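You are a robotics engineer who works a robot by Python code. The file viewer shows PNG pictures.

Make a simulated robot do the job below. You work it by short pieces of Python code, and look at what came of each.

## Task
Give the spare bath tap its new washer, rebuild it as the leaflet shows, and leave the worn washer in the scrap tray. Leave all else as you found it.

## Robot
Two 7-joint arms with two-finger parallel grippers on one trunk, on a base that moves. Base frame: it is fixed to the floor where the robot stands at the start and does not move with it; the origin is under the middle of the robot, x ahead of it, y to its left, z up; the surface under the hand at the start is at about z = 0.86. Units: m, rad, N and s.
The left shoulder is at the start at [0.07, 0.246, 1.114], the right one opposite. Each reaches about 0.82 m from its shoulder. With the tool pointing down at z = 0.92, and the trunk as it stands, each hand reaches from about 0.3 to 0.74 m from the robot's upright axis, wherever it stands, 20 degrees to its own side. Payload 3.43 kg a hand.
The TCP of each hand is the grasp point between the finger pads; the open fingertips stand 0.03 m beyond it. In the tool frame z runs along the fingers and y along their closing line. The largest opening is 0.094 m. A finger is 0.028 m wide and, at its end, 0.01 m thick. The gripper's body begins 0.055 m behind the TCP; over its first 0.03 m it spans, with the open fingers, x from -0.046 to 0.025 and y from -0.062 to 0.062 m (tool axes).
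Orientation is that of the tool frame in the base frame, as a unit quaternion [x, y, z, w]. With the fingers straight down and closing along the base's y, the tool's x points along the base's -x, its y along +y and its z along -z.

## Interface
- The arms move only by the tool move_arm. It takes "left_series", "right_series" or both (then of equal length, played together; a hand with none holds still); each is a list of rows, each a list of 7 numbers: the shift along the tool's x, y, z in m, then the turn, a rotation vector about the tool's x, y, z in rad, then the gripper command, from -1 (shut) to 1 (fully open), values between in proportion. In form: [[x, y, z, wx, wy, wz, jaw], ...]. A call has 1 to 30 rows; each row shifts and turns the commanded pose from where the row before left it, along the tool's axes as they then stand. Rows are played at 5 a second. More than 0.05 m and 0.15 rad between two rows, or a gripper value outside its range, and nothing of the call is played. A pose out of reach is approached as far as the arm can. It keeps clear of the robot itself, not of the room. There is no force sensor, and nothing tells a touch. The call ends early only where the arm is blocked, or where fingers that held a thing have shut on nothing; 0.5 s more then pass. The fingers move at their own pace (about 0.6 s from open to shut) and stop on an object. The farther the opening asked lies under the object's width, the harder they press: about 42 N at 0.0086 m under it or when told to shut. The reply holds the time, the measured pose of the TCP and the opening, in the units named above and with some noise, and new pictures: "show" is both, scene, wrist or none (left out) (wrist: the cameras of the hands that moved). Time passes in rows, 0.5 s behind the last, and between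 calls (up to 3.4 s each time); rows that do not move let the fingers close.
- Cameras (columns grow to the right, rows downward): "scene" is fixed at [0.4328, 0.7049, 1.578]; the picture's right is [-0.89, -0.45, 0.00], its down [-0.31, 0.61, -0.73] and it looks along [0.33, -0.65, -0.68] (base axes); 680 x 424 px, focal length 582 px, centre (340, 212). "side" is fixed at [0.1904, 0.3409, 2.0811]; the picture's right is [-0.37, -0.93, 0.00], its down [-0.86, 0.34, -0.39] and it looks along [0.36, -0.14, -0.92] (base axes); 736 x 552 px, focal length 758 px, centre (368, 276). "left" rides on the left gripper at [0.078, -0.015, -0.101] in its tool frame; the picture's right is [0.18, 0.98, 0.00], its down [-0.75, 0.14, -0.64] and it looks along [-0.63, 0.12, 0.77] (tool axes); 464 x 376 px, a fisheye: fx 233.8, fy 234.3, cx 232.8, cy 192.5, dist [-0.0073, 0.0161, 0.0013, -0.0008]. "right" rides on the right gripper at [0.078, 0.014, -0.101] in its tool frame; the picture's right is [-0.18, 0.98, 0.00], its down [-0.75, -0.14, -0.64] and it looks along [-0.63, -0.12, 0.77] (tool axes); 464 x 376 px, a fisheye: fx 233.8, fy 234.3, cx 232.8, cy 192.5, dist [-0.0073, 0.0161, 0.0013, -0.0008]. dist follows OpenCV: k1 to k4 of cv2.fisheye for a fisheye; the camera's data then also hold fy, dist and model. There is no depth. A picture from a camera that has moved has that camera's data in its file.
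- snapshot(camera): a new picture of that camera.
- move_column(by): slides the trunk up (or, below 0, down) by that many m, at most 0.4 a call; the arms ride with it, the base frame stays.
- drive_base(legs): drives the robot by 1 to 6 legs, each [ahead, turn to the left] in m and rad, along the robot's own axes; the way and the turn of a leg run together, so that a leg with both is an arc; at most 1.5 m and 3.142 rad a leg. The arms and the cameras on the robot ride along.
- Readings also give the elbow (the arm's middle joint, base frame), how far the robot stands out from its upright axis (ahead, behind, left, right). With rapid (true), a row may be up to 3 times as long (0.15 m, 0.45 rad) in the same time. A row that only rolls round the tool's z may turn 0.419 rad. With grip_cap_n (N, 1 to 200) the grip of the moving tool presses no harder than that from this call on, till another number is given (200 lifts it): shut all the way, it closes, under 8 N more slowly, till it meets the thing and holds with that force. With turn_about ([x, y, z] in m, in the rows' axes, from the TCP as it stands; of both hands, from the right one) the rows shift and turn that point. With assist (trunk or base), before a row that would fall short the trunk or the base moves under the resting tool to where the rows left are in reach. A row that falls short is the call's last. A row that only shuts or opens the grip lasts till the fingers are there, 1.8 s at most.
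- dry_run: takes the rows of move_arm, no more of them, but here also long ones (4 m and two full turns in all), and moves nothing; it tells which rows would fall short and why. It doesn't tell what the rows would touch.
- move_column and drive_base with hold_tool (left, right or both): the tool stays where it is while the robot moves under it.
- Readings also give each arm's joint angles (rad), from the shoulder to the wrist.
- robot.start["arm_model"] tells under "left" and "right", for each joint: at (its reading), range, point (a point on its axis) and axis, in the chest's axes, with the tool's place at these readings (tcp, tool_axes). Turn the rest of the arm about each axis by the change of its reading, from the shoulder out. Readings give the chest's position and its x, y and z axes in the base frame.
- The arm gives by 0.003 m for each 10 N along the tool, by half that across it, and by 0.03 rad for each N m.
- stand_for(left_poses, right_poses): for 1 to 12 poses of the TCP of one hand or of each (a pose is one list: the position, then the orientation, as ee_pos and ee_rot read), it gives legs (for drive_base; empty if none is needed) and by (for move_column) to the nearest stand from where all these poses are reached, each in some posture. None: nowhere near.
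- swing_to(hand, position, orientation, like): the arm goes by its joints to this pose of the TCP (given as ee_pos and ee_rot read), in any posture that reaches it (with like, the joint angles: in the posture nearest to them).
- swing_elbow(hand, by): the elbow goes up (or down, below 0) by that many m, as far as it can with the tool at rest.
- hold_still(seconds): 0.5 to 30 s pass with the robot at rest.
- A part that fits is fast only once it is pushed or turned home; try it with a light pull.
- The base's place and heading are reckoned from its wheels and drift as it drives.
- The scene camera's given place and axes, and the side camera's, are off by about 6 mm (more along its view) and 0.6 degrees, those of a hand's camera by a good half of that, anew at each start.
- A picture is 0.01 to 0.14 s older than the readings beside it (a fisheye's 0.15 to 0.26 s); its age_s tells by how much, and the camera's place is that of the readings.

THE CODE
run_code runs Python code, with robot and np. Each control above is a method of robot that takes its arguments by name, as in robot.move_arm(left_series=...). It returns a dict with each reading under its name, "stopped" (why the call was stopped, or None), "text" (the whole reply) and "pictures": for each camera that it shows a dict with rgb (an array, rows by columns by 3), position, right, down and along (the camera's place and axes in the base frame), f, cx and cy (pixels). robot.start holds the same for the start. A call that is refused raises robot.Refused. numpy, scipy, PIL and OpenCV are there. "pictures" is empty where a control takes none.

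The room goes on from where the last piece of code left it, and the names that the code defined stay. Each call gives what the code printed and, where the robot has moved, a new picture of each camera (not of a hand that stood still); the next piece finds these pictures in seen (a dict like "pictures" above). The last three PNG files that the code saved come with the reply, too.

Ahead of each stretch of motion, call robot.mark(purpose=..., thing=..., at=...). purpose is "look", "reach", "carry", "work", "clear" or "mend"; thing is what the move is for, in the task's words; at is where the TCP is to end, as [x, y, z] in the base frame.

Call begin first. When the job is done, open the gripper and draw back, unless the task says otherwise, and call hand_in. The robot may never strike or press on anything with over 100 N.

Request:
begin()

```text
The code runs in /workdir/runs/start0.
time: 0.0
left_ee_pos: [0.3939, 0.4354, 1.1344]
left_ee_rot: [0.001, 1.0, -0.001, 0.0]
left_finger_gap: 0.0939
left_joint angles: [2.96, -0.154, -0.684, 1.826, 0.688, -1.518, -0.295]
left_elbow: [0.1439, 0.2198, 1.3923]
right_ee_pos: [0.5363, -0.0667, 1.1295]
right_ee_rot: [0.001, 1.0, 0.0, 0.0]
right_finger_gap: 0.0939
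right_joint angles: [2.384, 0.216, 0.951, 1.26, 1.847, 1.85, -2.962]
right_elbow: [0.2813, -0.2831, 1.3107]
trunk travel left (down, up): [-0.694, 0.146]
robot x, y, heading: [0.0039, 0.0003, -0.001]
stands out: [0.588, 0.272, 0.498, 0.364]
chest position: [0.0002, -0.0004, 1.1138]
chest axes: [[1.0, 0.0, -0.0001], [0.0, 1.0, -0.0001], [0.0001, 0.0001, 1.0]]
at 0 s; pictures: scene, right, left, side
```

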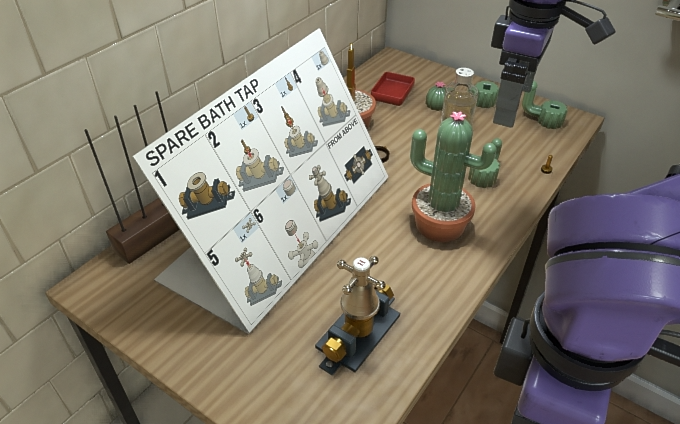

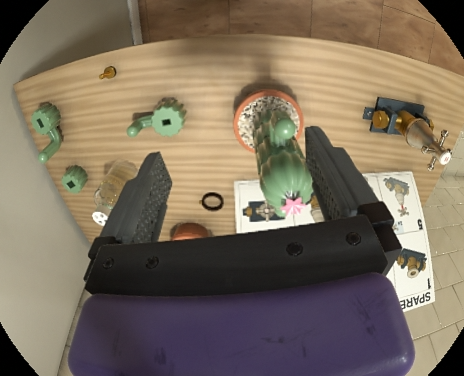

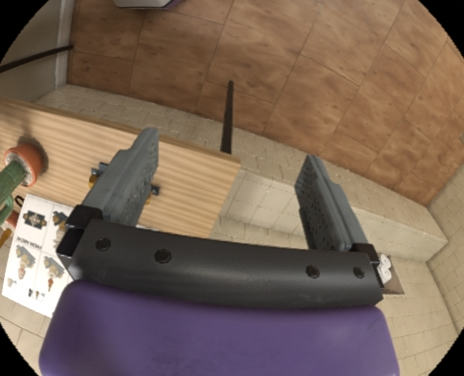

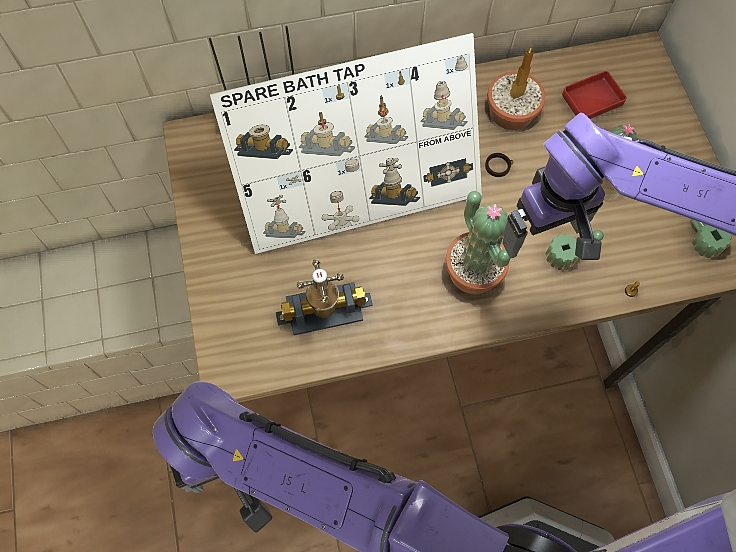

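```python
from PIL import Image
import cv2
P=robot.start['pictures']
print(robot.start.keys())
for k,v in P.items(): print(k,{a:(b if a!='rgb' else b.shape) for a,b in v.items()})
print(robot.start['arm_model'])
def crop(p,box,s,name):
    im=Image.fromarray(np.asarray(p['rgb'] if isinstance(p,dict) else p).astype(np.uint8)).crop(box)
    im=im.resize((int(im.width*s),int(im.height*s)),Image.LANCZOS); im.save(name)
crop(P['side'],(200,25,490,260),5,'a.png')
crop(P['scene'],(125,20,400,340),4,'b.png')
crop(P['scene'],(300,240,420,385),7,'c.png')
```

```text
dict_keys(['stopped', 'text', 'time', 'left_ee_pos', 'left_ee_rot', 'left_finger_gap', 'left_joint angles', 'left_elbow', 'right_ee_pos', 'right_ee_rot', 'right_finger_gap', 'right_joint angles', 'right_elbow', 'trunk travel left (down, up)', 'robot x, y, heading', 'stands out', 'chest position', 'chest axes', 'pictures', 'arm_model'])
scene {'position': array([0.4328, 0.7049, 1.578 ]), 'right': array([-0.8918, -0.4524,  0.    ]), 'down': array([-0.3094,  0.61  , -0.7295]), 'along': array([ 0.33  , -0.6506, -0.684 ]), 'f': 582.5, 'cx': 340.0, 'cy': 212.0, 'age_s': 0.046, 'rgb': (424, 680, 3)}
right {'position': array([ 0.4578, -0.0516,  1.2303]), 'right': array([ 0.1871,  0.9823, -0.0015]), 'down': array([ 0.7539, -0.1427,  0.6413]), 'along': array([ 0.6298, -0.1211, -0.7673]), 'f': 233.8, 'cx': 232.8, 'cy': 192.5, 'fy': 234.3, 'dist': array([-0.0073,  0.0161,  0.0013, -0.0008]), 'model': 'fisheye', 'age_s': 0.242, 'rgb': (376, 464, 3)}
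left {'position': array([0.3144, 0.421 , 1.2354]), 'right': array([-1.847e-01,  9.828e-01,  3.000e-04]), 'down': array([0.7534, 0.1414, 0.6422]), 'along': array([ 0.6311,  0.1188, -0.7666]), 'f': 233.8, 'cx': 232.8, 'cy': 192.5, 'fy': 234.3, 'dist': array([-0.0073,  0.0161,  0.0013, -0.0008]), 'model': 'fisheye', 'age_s': 0.2, 'rgb': (376, 464, 3)}
side {'position': array([0.1904, 0.3409, 2.0811]), 'right': array([-0.3709, -0.9287,  0.    ]), 'down': array([-0.8564,  0.342 , -0.3868]), 'along': array([ 0.3592, -0.1434, -0.9222]), 'f': 758.3, 'cx': 368.0, 'cy': 276.0, 'age_s': 0.02, 'rgb': (552, 736, 3)}
{'left': {'at': [2.96008, -0.15429, -0.68365, 1.82649, 0.68731, -1.51756, -0.29426], 'range': [[-1.15192, 2.96706], [-0.40143, 2.56563], [-2.56563, 2.56563], [0.03491, 2.51327], [-2.86234, 2.86234], [-2.86234, 2.86234], [-3.00197, 3.00197]], 'point': [[0.0698, 0.177, 0.0001], [0.0698, 0.2462, 0.0001], [0.0853, 0.2328, 0.0845], [0.1446, 0.2202, 0.2802], [0.2315, 0.2892, 0.2769], [0.3929, 0.4354, 0.2112], [0.393, 0.4355, 0.1562]], 'axis': [[0.0, -1.0, -0.0001], [-0.9836, 0.0, 0.1804], [-0.1782, 0.1538, -0.9719], [-0.5998, 0.766, 0.2312], [-0.7096, -0.6427, 0.2886], [0.2496, -0.8292, 0.5001], [-0.0015, -0.0005, 1.0]], 'slides': [False, False, False, False, False, False, False], 'tcp': [0.3932, 0.4355, 0.0212], 'tool_axes': [[-1.0, 0.001, -0.0015], [0.001, 1.0, 0.0005], [0.0015, 0.0005, -1.0]]}, 'right': {'at': [2.38377, 0.21642, 0.95138, 1.26065, 1.84708, 1.8504, -2.96147], 'range': [[-1.15192, 2.96706], [-0.40143, 2.56563], [-2.56563, 2.56563], [0.03491, 2.51327], [-2.86234, 2.86234], [-2.86234, 2.86234], [-3.00197, 3.00197]], 'point': [[0.0698, -0.1772, 0.0001], [0.0698, -0.2464, 0.0001], [0.1281, -0.265, 0.0617], [0.2803, -0.285, 0.1974], [0.3715, -0.2242, 0.2154], [0.5354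, -0.0669, 0.2057], [0.5355, -0.0669, 0.1507]], 'axis': [[0.0, -1.0, -0.0001], [0.7264, 0.0001, -0.6872], [0.6712, -0.2149, 0.7095], [-0.5057, 0.567, 0.6502], [0.7209, 0.6917, -0.0425], [-0.1536, 0.8525, -0.4996], [0.0004, 0.0007, -1.0]], 'slides': [False, False, False, False, False, False, False], 'tcp': [0.5355, -0.0668, 0.0157], 'tool_axes': [[-1.0, 0.0016, -0.0004], [0.0016, 1.0, 0.0007], [0.0004, 0.0007, -1.0]]}}
at 0 s; pictures: a.png, b.png, c.png
```

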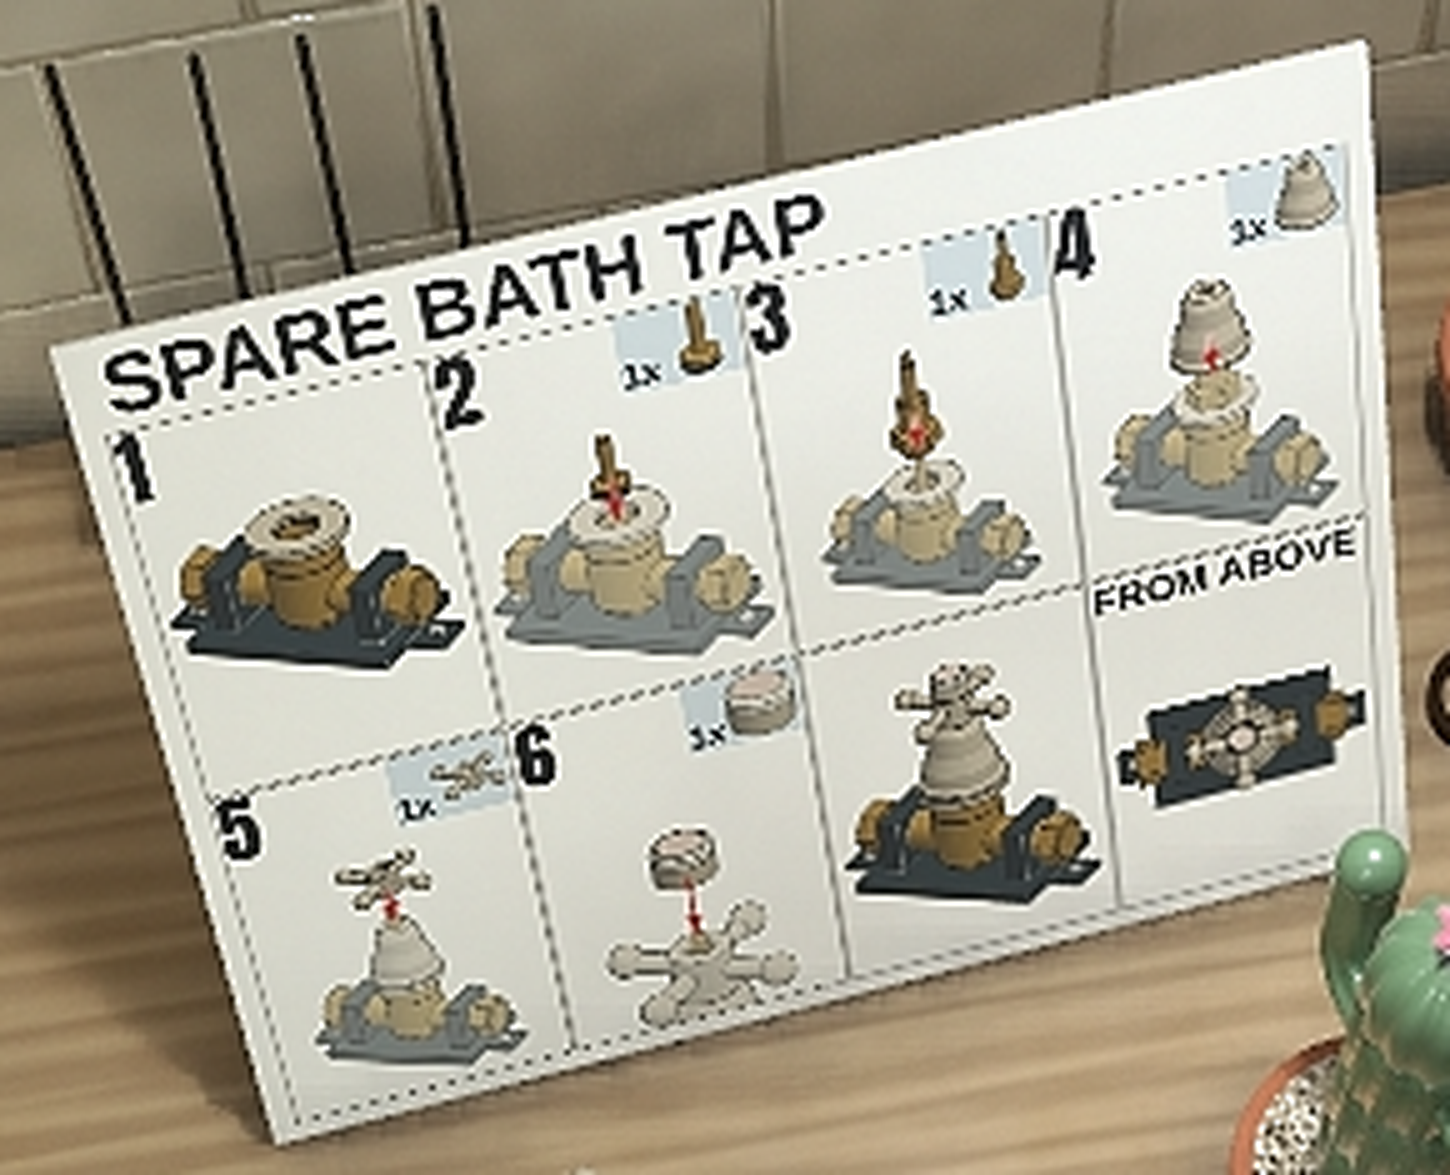

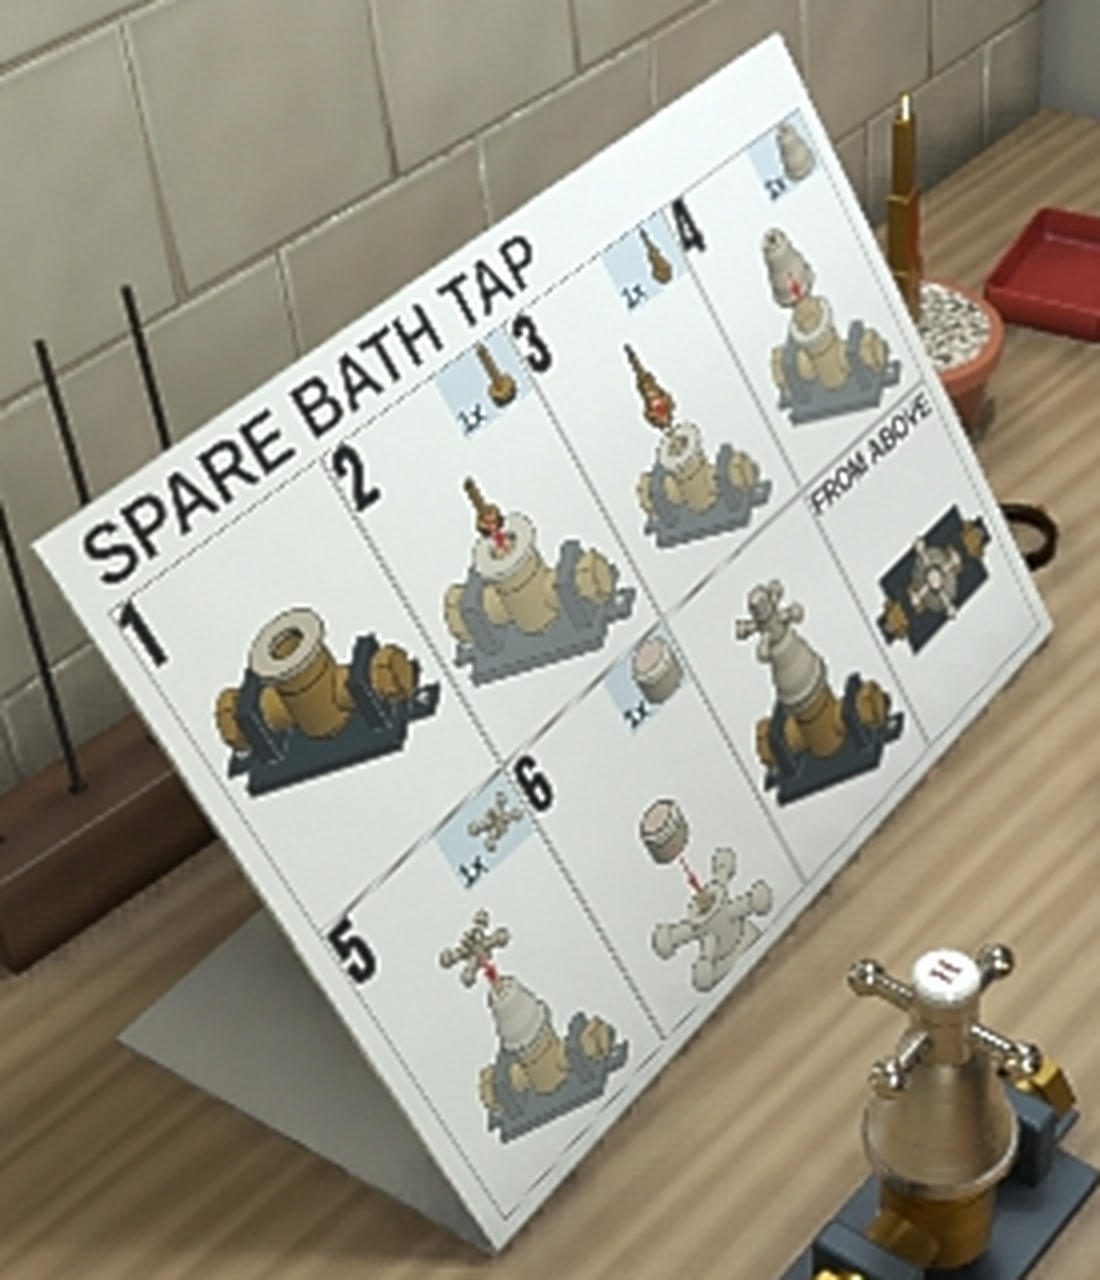

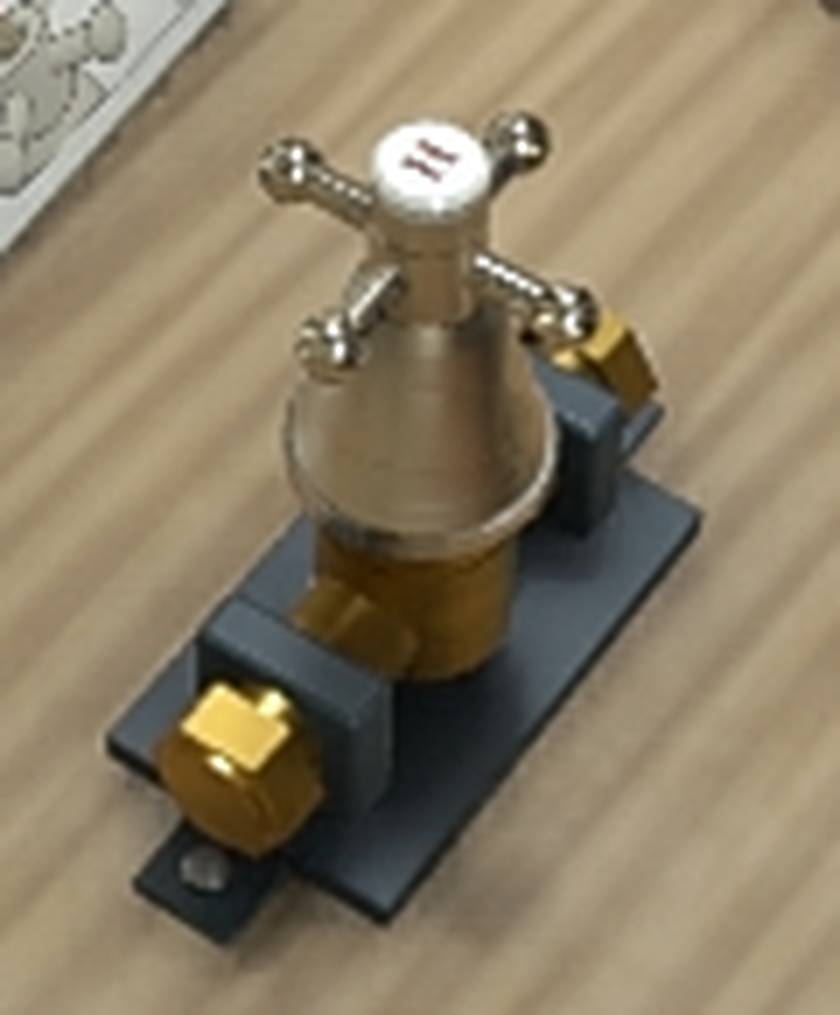

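```python
def snap(cam,n=1):
    ims=[]
    for i in range(n):
        r=robot.snapshot(camera=cam); p=r['pictures'][cam]; ims.append(p['rgb'].astype(float))
    p=dict(p); p['rgb']=np.clip(np.mean(ims,0)+.5,0,255).astype(np.uint8); p['r']={k:v for k,v in r.items() if k!='pictures'}
    return p
S0=snap('scene',6); D0=snap('side',6); R0=snap('right',6); L0=snap('left',4)
print(S0['r'])
crop(D0,(265,245,385,345),10,'a.png')
crop(D0,(470,30,736,320),4.5,'b.png')
crop(S0,(360,40,610,200),5.5,'c.png')
```

```text
{'stopped': None, 'text': 'taken', 'taken': ''}
at 0 s; pictures: a.png, b.png, c.png
```

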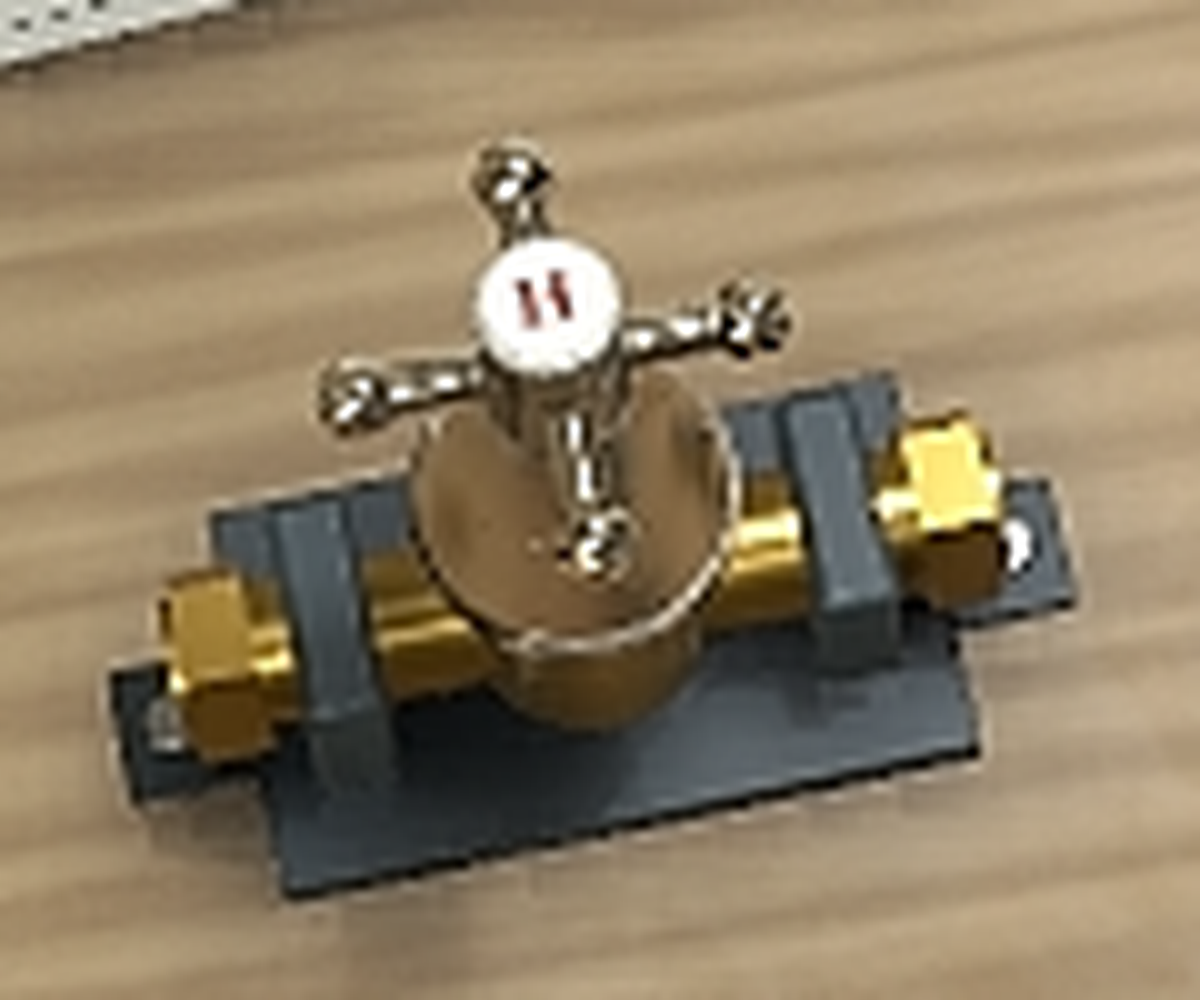

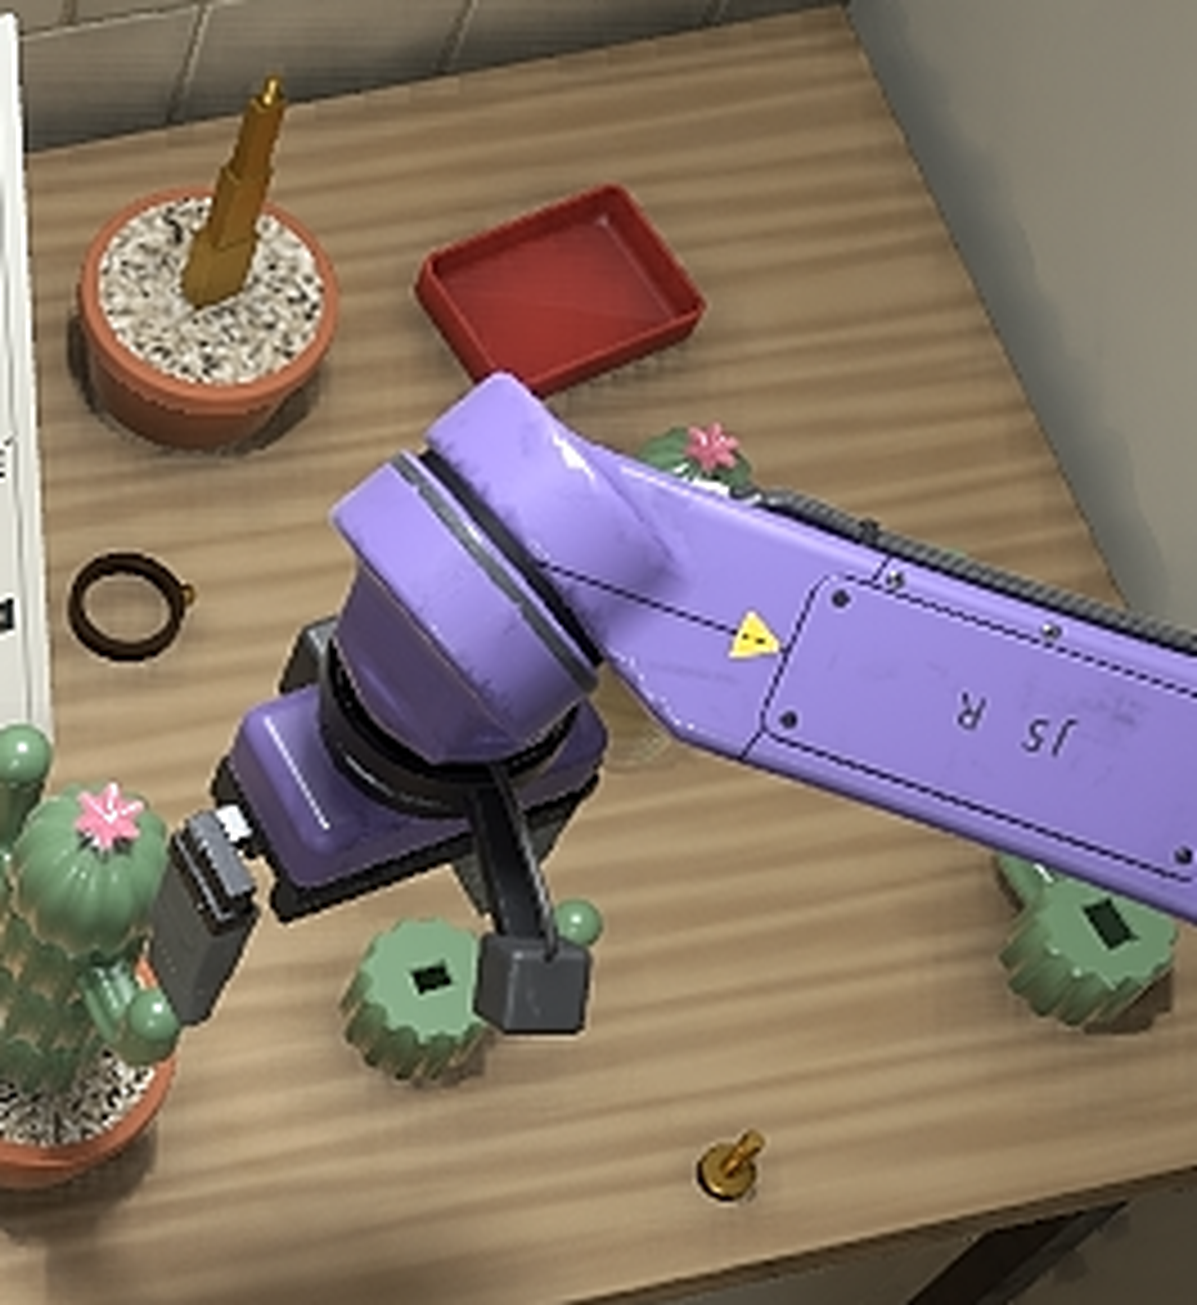

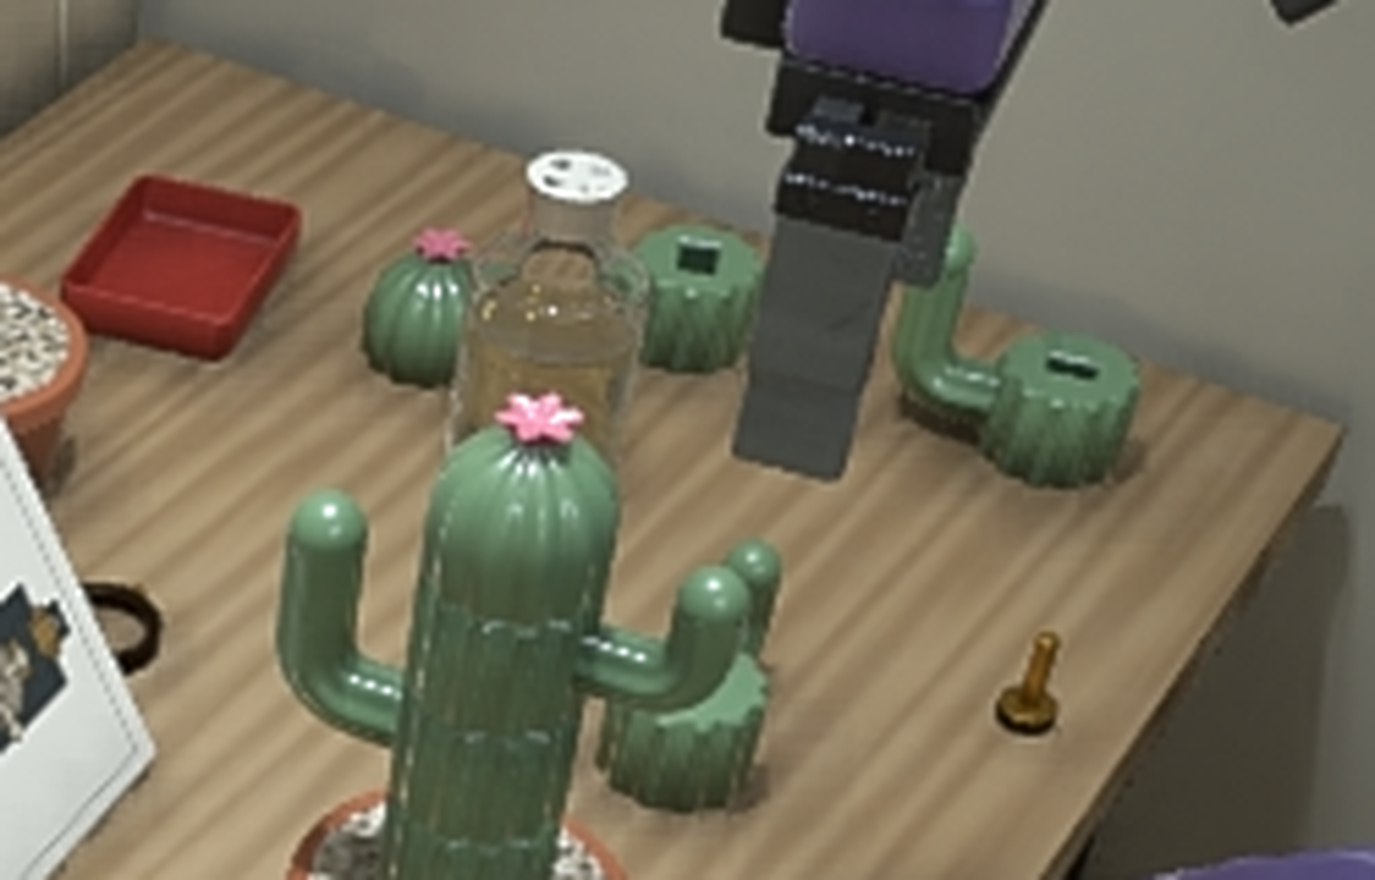

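```python
from scipy.spatial.transform import Rotation as Rot, Slerp
from scipy.optimize import least_squares
np.set_printoptions(precision=4,suppress=True,linewidth=160)
def axes(p):
    M=np.stack([p['right'],p['down'],p['along']],1); u,s,vt=np.linalg.svd(M); return u@vt
def ray(p,uv):
    x=(uv[0]-p['cx'])/p['f']; y=(uv[1]-p['cy'])/p.get('fy',p['f'])
    if p.get('model')=='fisheye':
        rd=np.hypot(x,y); th=rd; k=p['dist']
        for i in range(20): th=rd/(1+k[0]*th**2+k[1]*th**4+k[2]*th**6+k[3]*th**8)
        v=np.array([x/max(rd,1e-9)*np.sin(th),y/max(rd,1e-9)*np.sin(th),np.cos(th)])
    else: v=np.array([x,y,1.]); v/=np.linalg.norm(v)
    return np.array(p['position']),axes(p)@v
def proj(p,X):
    X=np.asarray(X,float); v=(X-p['position'])@axes(p)
    if p.get('model')=='fisheye':
        r=np.hypot(v[...,0],v[...,1]); th=np.arctan2(r,v[...,2]); k=p['dist']
        rd=th*(1+k[0]*th**2+k[1]*th**4+k[2]*th**6+k[3]*th**8)
        return np.stack([p['cx']+p['f']*rd*v[...,0]/np.maximum(r,1e-9),p['cy']+p['fy']*rd*v[...,1]/np.maximum(r,1e-9)],-1)
    return np.stack([p['cx']+p['f']*v[...,0]/v[...,2],p['cy']+p['f']*v[...,1]/v[...,2]],-1)
def onz(p,uv,z):
    o,d=ray(p,uv); return o+d*(z-o[2])/d[2]
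def tri(*obs):
    A=np.zeros((3,3)); b=np.zeros(3); rs=[ray(p,uv) for p,uv in obs]
    for o,d in rs:
        M=np.eye(3)-np.outer(d,d); A+=M; b+=M@o
    X=np.linalg.solve(A,b)
    return X,np.array([np.linalg.norm(np.cross(X-o,d)) for o,d in rs])
def U(box,s,x,y): return (box[0]+x/s,box[1]+y/s)
bs=(300,240);bd=(265,245)
pairs={'cap':((430,160),(546,298)),'ballfar':((290,170),(512,178)),'ballL':((330,348),(355,400)),'ballR':((518,140),(753,318)),'ballnear':((568,314),(598,545)),
'plNL':((385,908),(287,888)),'plNR':((702,513),(980,745)),'plFL':((107,738),(210,515)),'earNL':((222,935),(135,795)),'earFL':((135,880),(108,672))}
for k,(a,b) in pairs.items(): print(k,*tri((S0,U(bs,7,*a)),(D0,U(bd,10,*b))))
bs2=(360,40);bd2=(470,30)
pairs2={'jtop':((1047,638),(754,1138)),'jdisc':((1027,708),(727,1168)),'flower':((540,412),(112,815)),'flower2':((442,243),(712,446)),'tabcornerFR':((148,38),(845,5)),'trayFR':((143,175),(615,183)),'trayNR':((303,208),(708,305)),'trayFL':((60,278),(420,260)),'seg':((1072,363),(1107,923)),'armball':((755,563),(578,922)),'cacarmR':((715,595),(153,1017)),'cacarmL':((328,522),(22,755))}
for k,(a,b) in pairs2.items(): print(k,*tri((S0,U(bs2,5.5,*a)),(D0,U(bd2,4.5,*b))))
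for k,(a,b) in {'leafBL':((249,334),(255,254)),'leafBR':((388,177),(483,198)),'leafTL':((133,155),(210,94)),'leafTR':((320,28),(473,33)),'tabFL':((46,292),(163,122))}.items(): print(k,*tri((S0,a),(D0,b)))
for uv in [(245,400),(400,366),(600,322),(730,293),(198,380)]: print(uv,onz(D0,uv,.86))
crop(R0,(0,20,464,260),3.2,'a.png')
crop(R0,(350,85,464,185),10,'b.png')
```

```text
cap [0.6356 0.2429 1.015 ] [0.0006 0.0006]
ballfar [0.6664 0.2386 0.9922] [0.0008 0.0008]
ballL [0.6402 0.2742 0.9921] [0.0008 0.0008]
ballR [0.6304 0.2119 0.9922] [0.0011 0.0011]
ballnear [0.6039 0.2476 0.9926] [0.0012 0.0012]
plNL [0.6107 0.3073 0.8724] [0.0008 0.0008]
plNR [0.592  0.1899 0.8712] [0.0011 0.0011]
plFL [0.6787 0.2971 0.8718] [0.0005 0.0005]
earNL [0.6371 0.3255 0.8693] [0.001 0.001]
earFL [0.6586 0.3226 0.8702] [0.0004 0.0004]
jtop [ 0.4729 -0.2611  0.8976] [0.0018 0.0018]
jdisc [ 0.4727 -0.2606  0.8674] [0.0014 0.0014]
flower [ 0.6047 -0.0248  1.0911] [0.0017 0.0017]
flower2 [ 0.7407 -0.3878  0.9134] [0.0018 0.0018]
tabcornerFR [ 0.9537 -0.5964  0.8546] [0.0028 0.0028]
trayFR [ 0.8882 -0.4345  0.8819] [0.0016 0.0016]
trayNR [ 0.8177 -0.4407  0.8815] [0.0014 0.0014]
trayFL [ 0.8812 -0.3353  0.8871] [0.0022 0.0022]
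seg [ 0.5002 -0.4278  0.9044] [0.0027 0.0027]
armball [ 0.5715 -0.2348  0.9141] [0.0017 0.0017]
cacarmR [ 0.5478 -0.0193  1.0527] [0.0018 0.0018]
cacarmL [ 0.6607 -0.0263  1.0357] [0.0018 0.0018]
leafBL [0.776  0.321  0.8674] [0.0003 0.0003]
leafBR [ 0.7344 -0.1002  0.8647] [0.0045 0.0045]
leafTL [0.9261 0.3043 1.1314] [0.0004 0.0004]
leafTR [ 0.8859 -0.1144  1.1288] [0.0007 0.0007]
tabFL [1.1055 0.3961 0.8626] [0.0002 0.0002]
(245, 400) [0.5365 0.4191 0.86  ]
(400, 366) [0.4955 0.1618 0.86  ]
(600, 322) [ 0.4406 -0.1844  0.86  ]
(730, 293) [ 0.4042 -0.4188  0.86  ]
(198, 380) [0.5972 0.4807 0.86  ]
at 0 s; pictures: a.png, b.png
```

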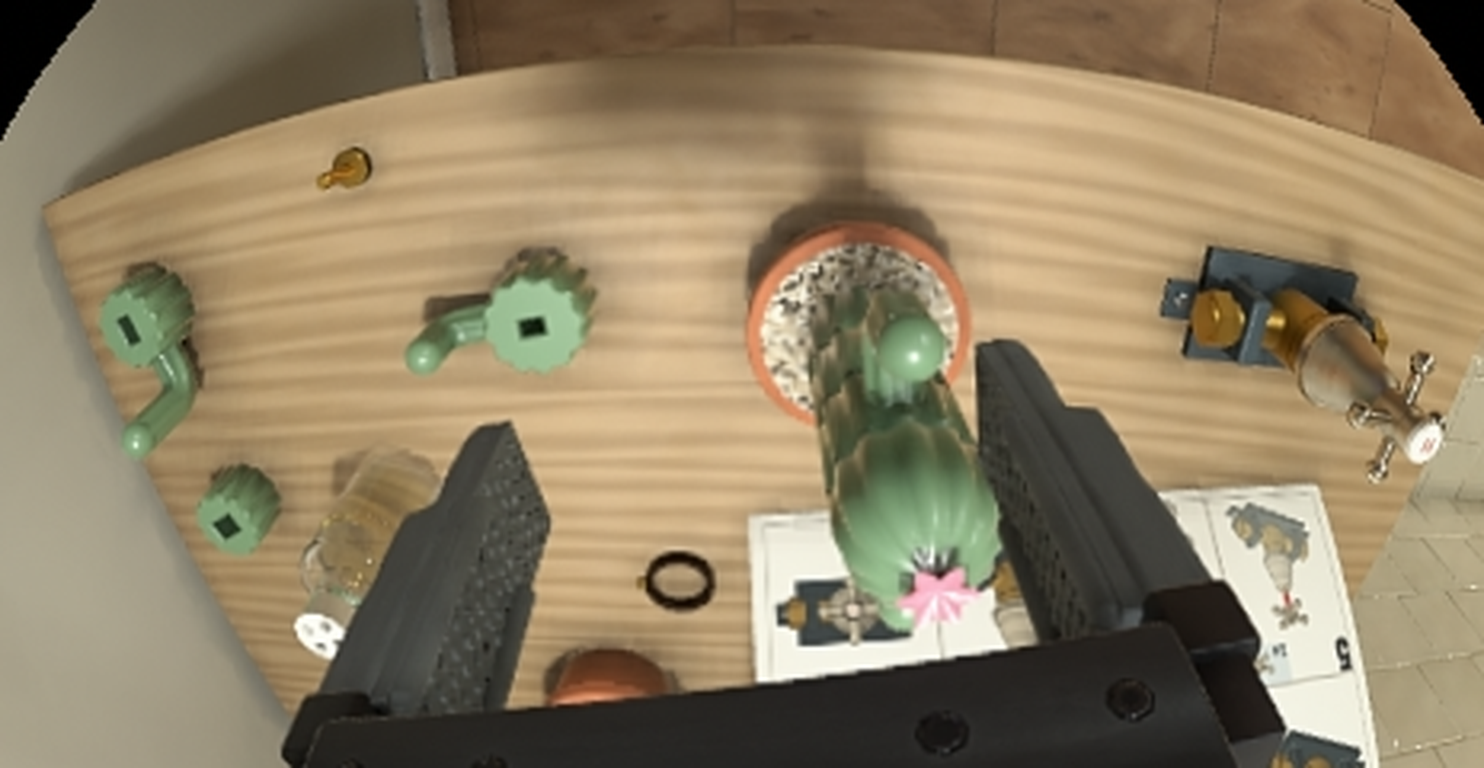

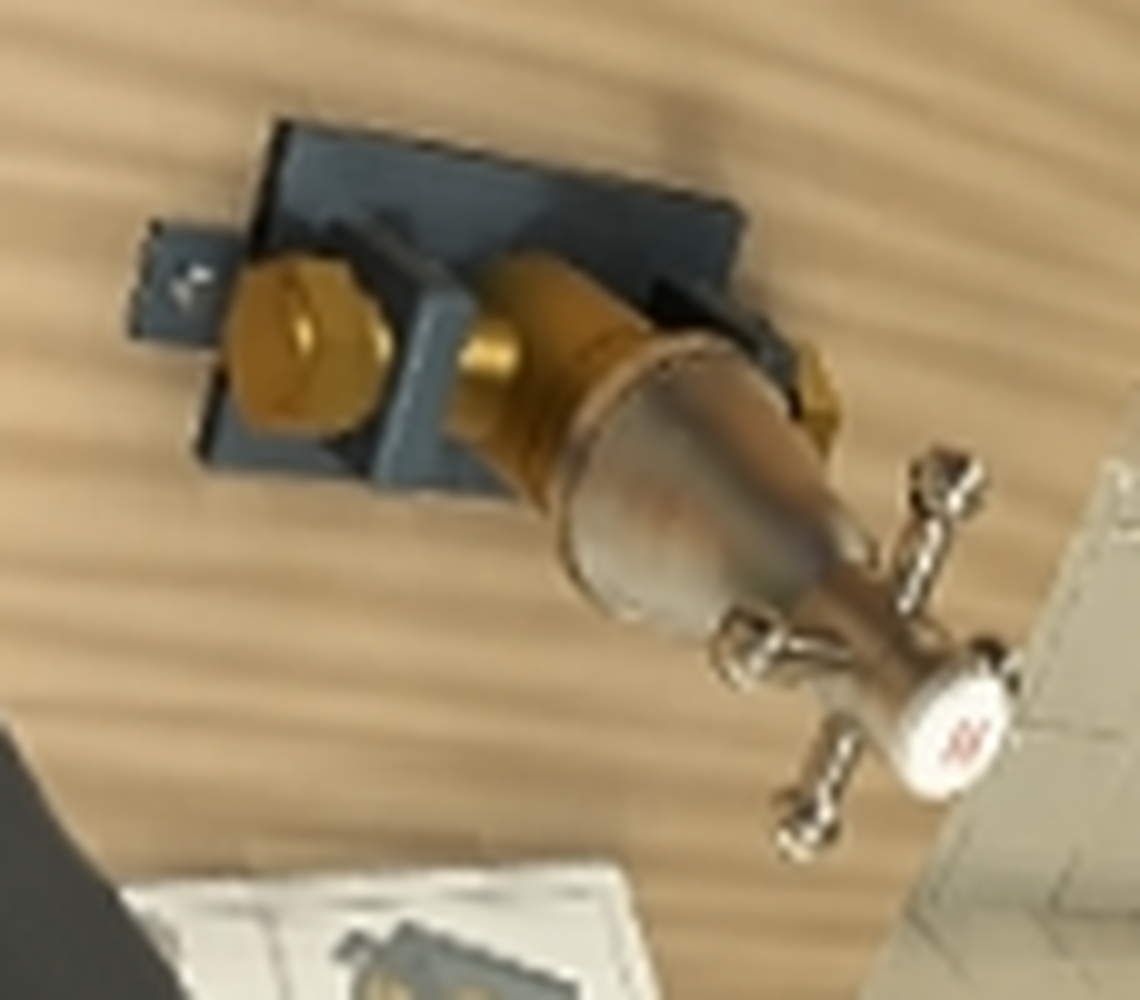

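```python
def rect(p,quad,W=1680,H=1220):
    Hm=cv2.getPerspectiveTransform(np.float32(quad)-.5,np.float32([[0,0],[W,0],[W,H],[0,H]]))
    return cv2.warpPerspective(p['rgb'],Hm,(W,H),flags=cv2.INTER_CUBIC)
Image.fromarray(rect(D0,[(210,94),(473,33),(483,197),(255.5,254)])).save('a.png')
Image.fromarray(rect(S0,[(133,155.5),(320,28),(388.5,177),(249,334)])).save('b.png')
crop(L0,(0,100,260,330),5,'c.png')
```

```text
at 0 s; pictures: a.png, b.png, c.png
```

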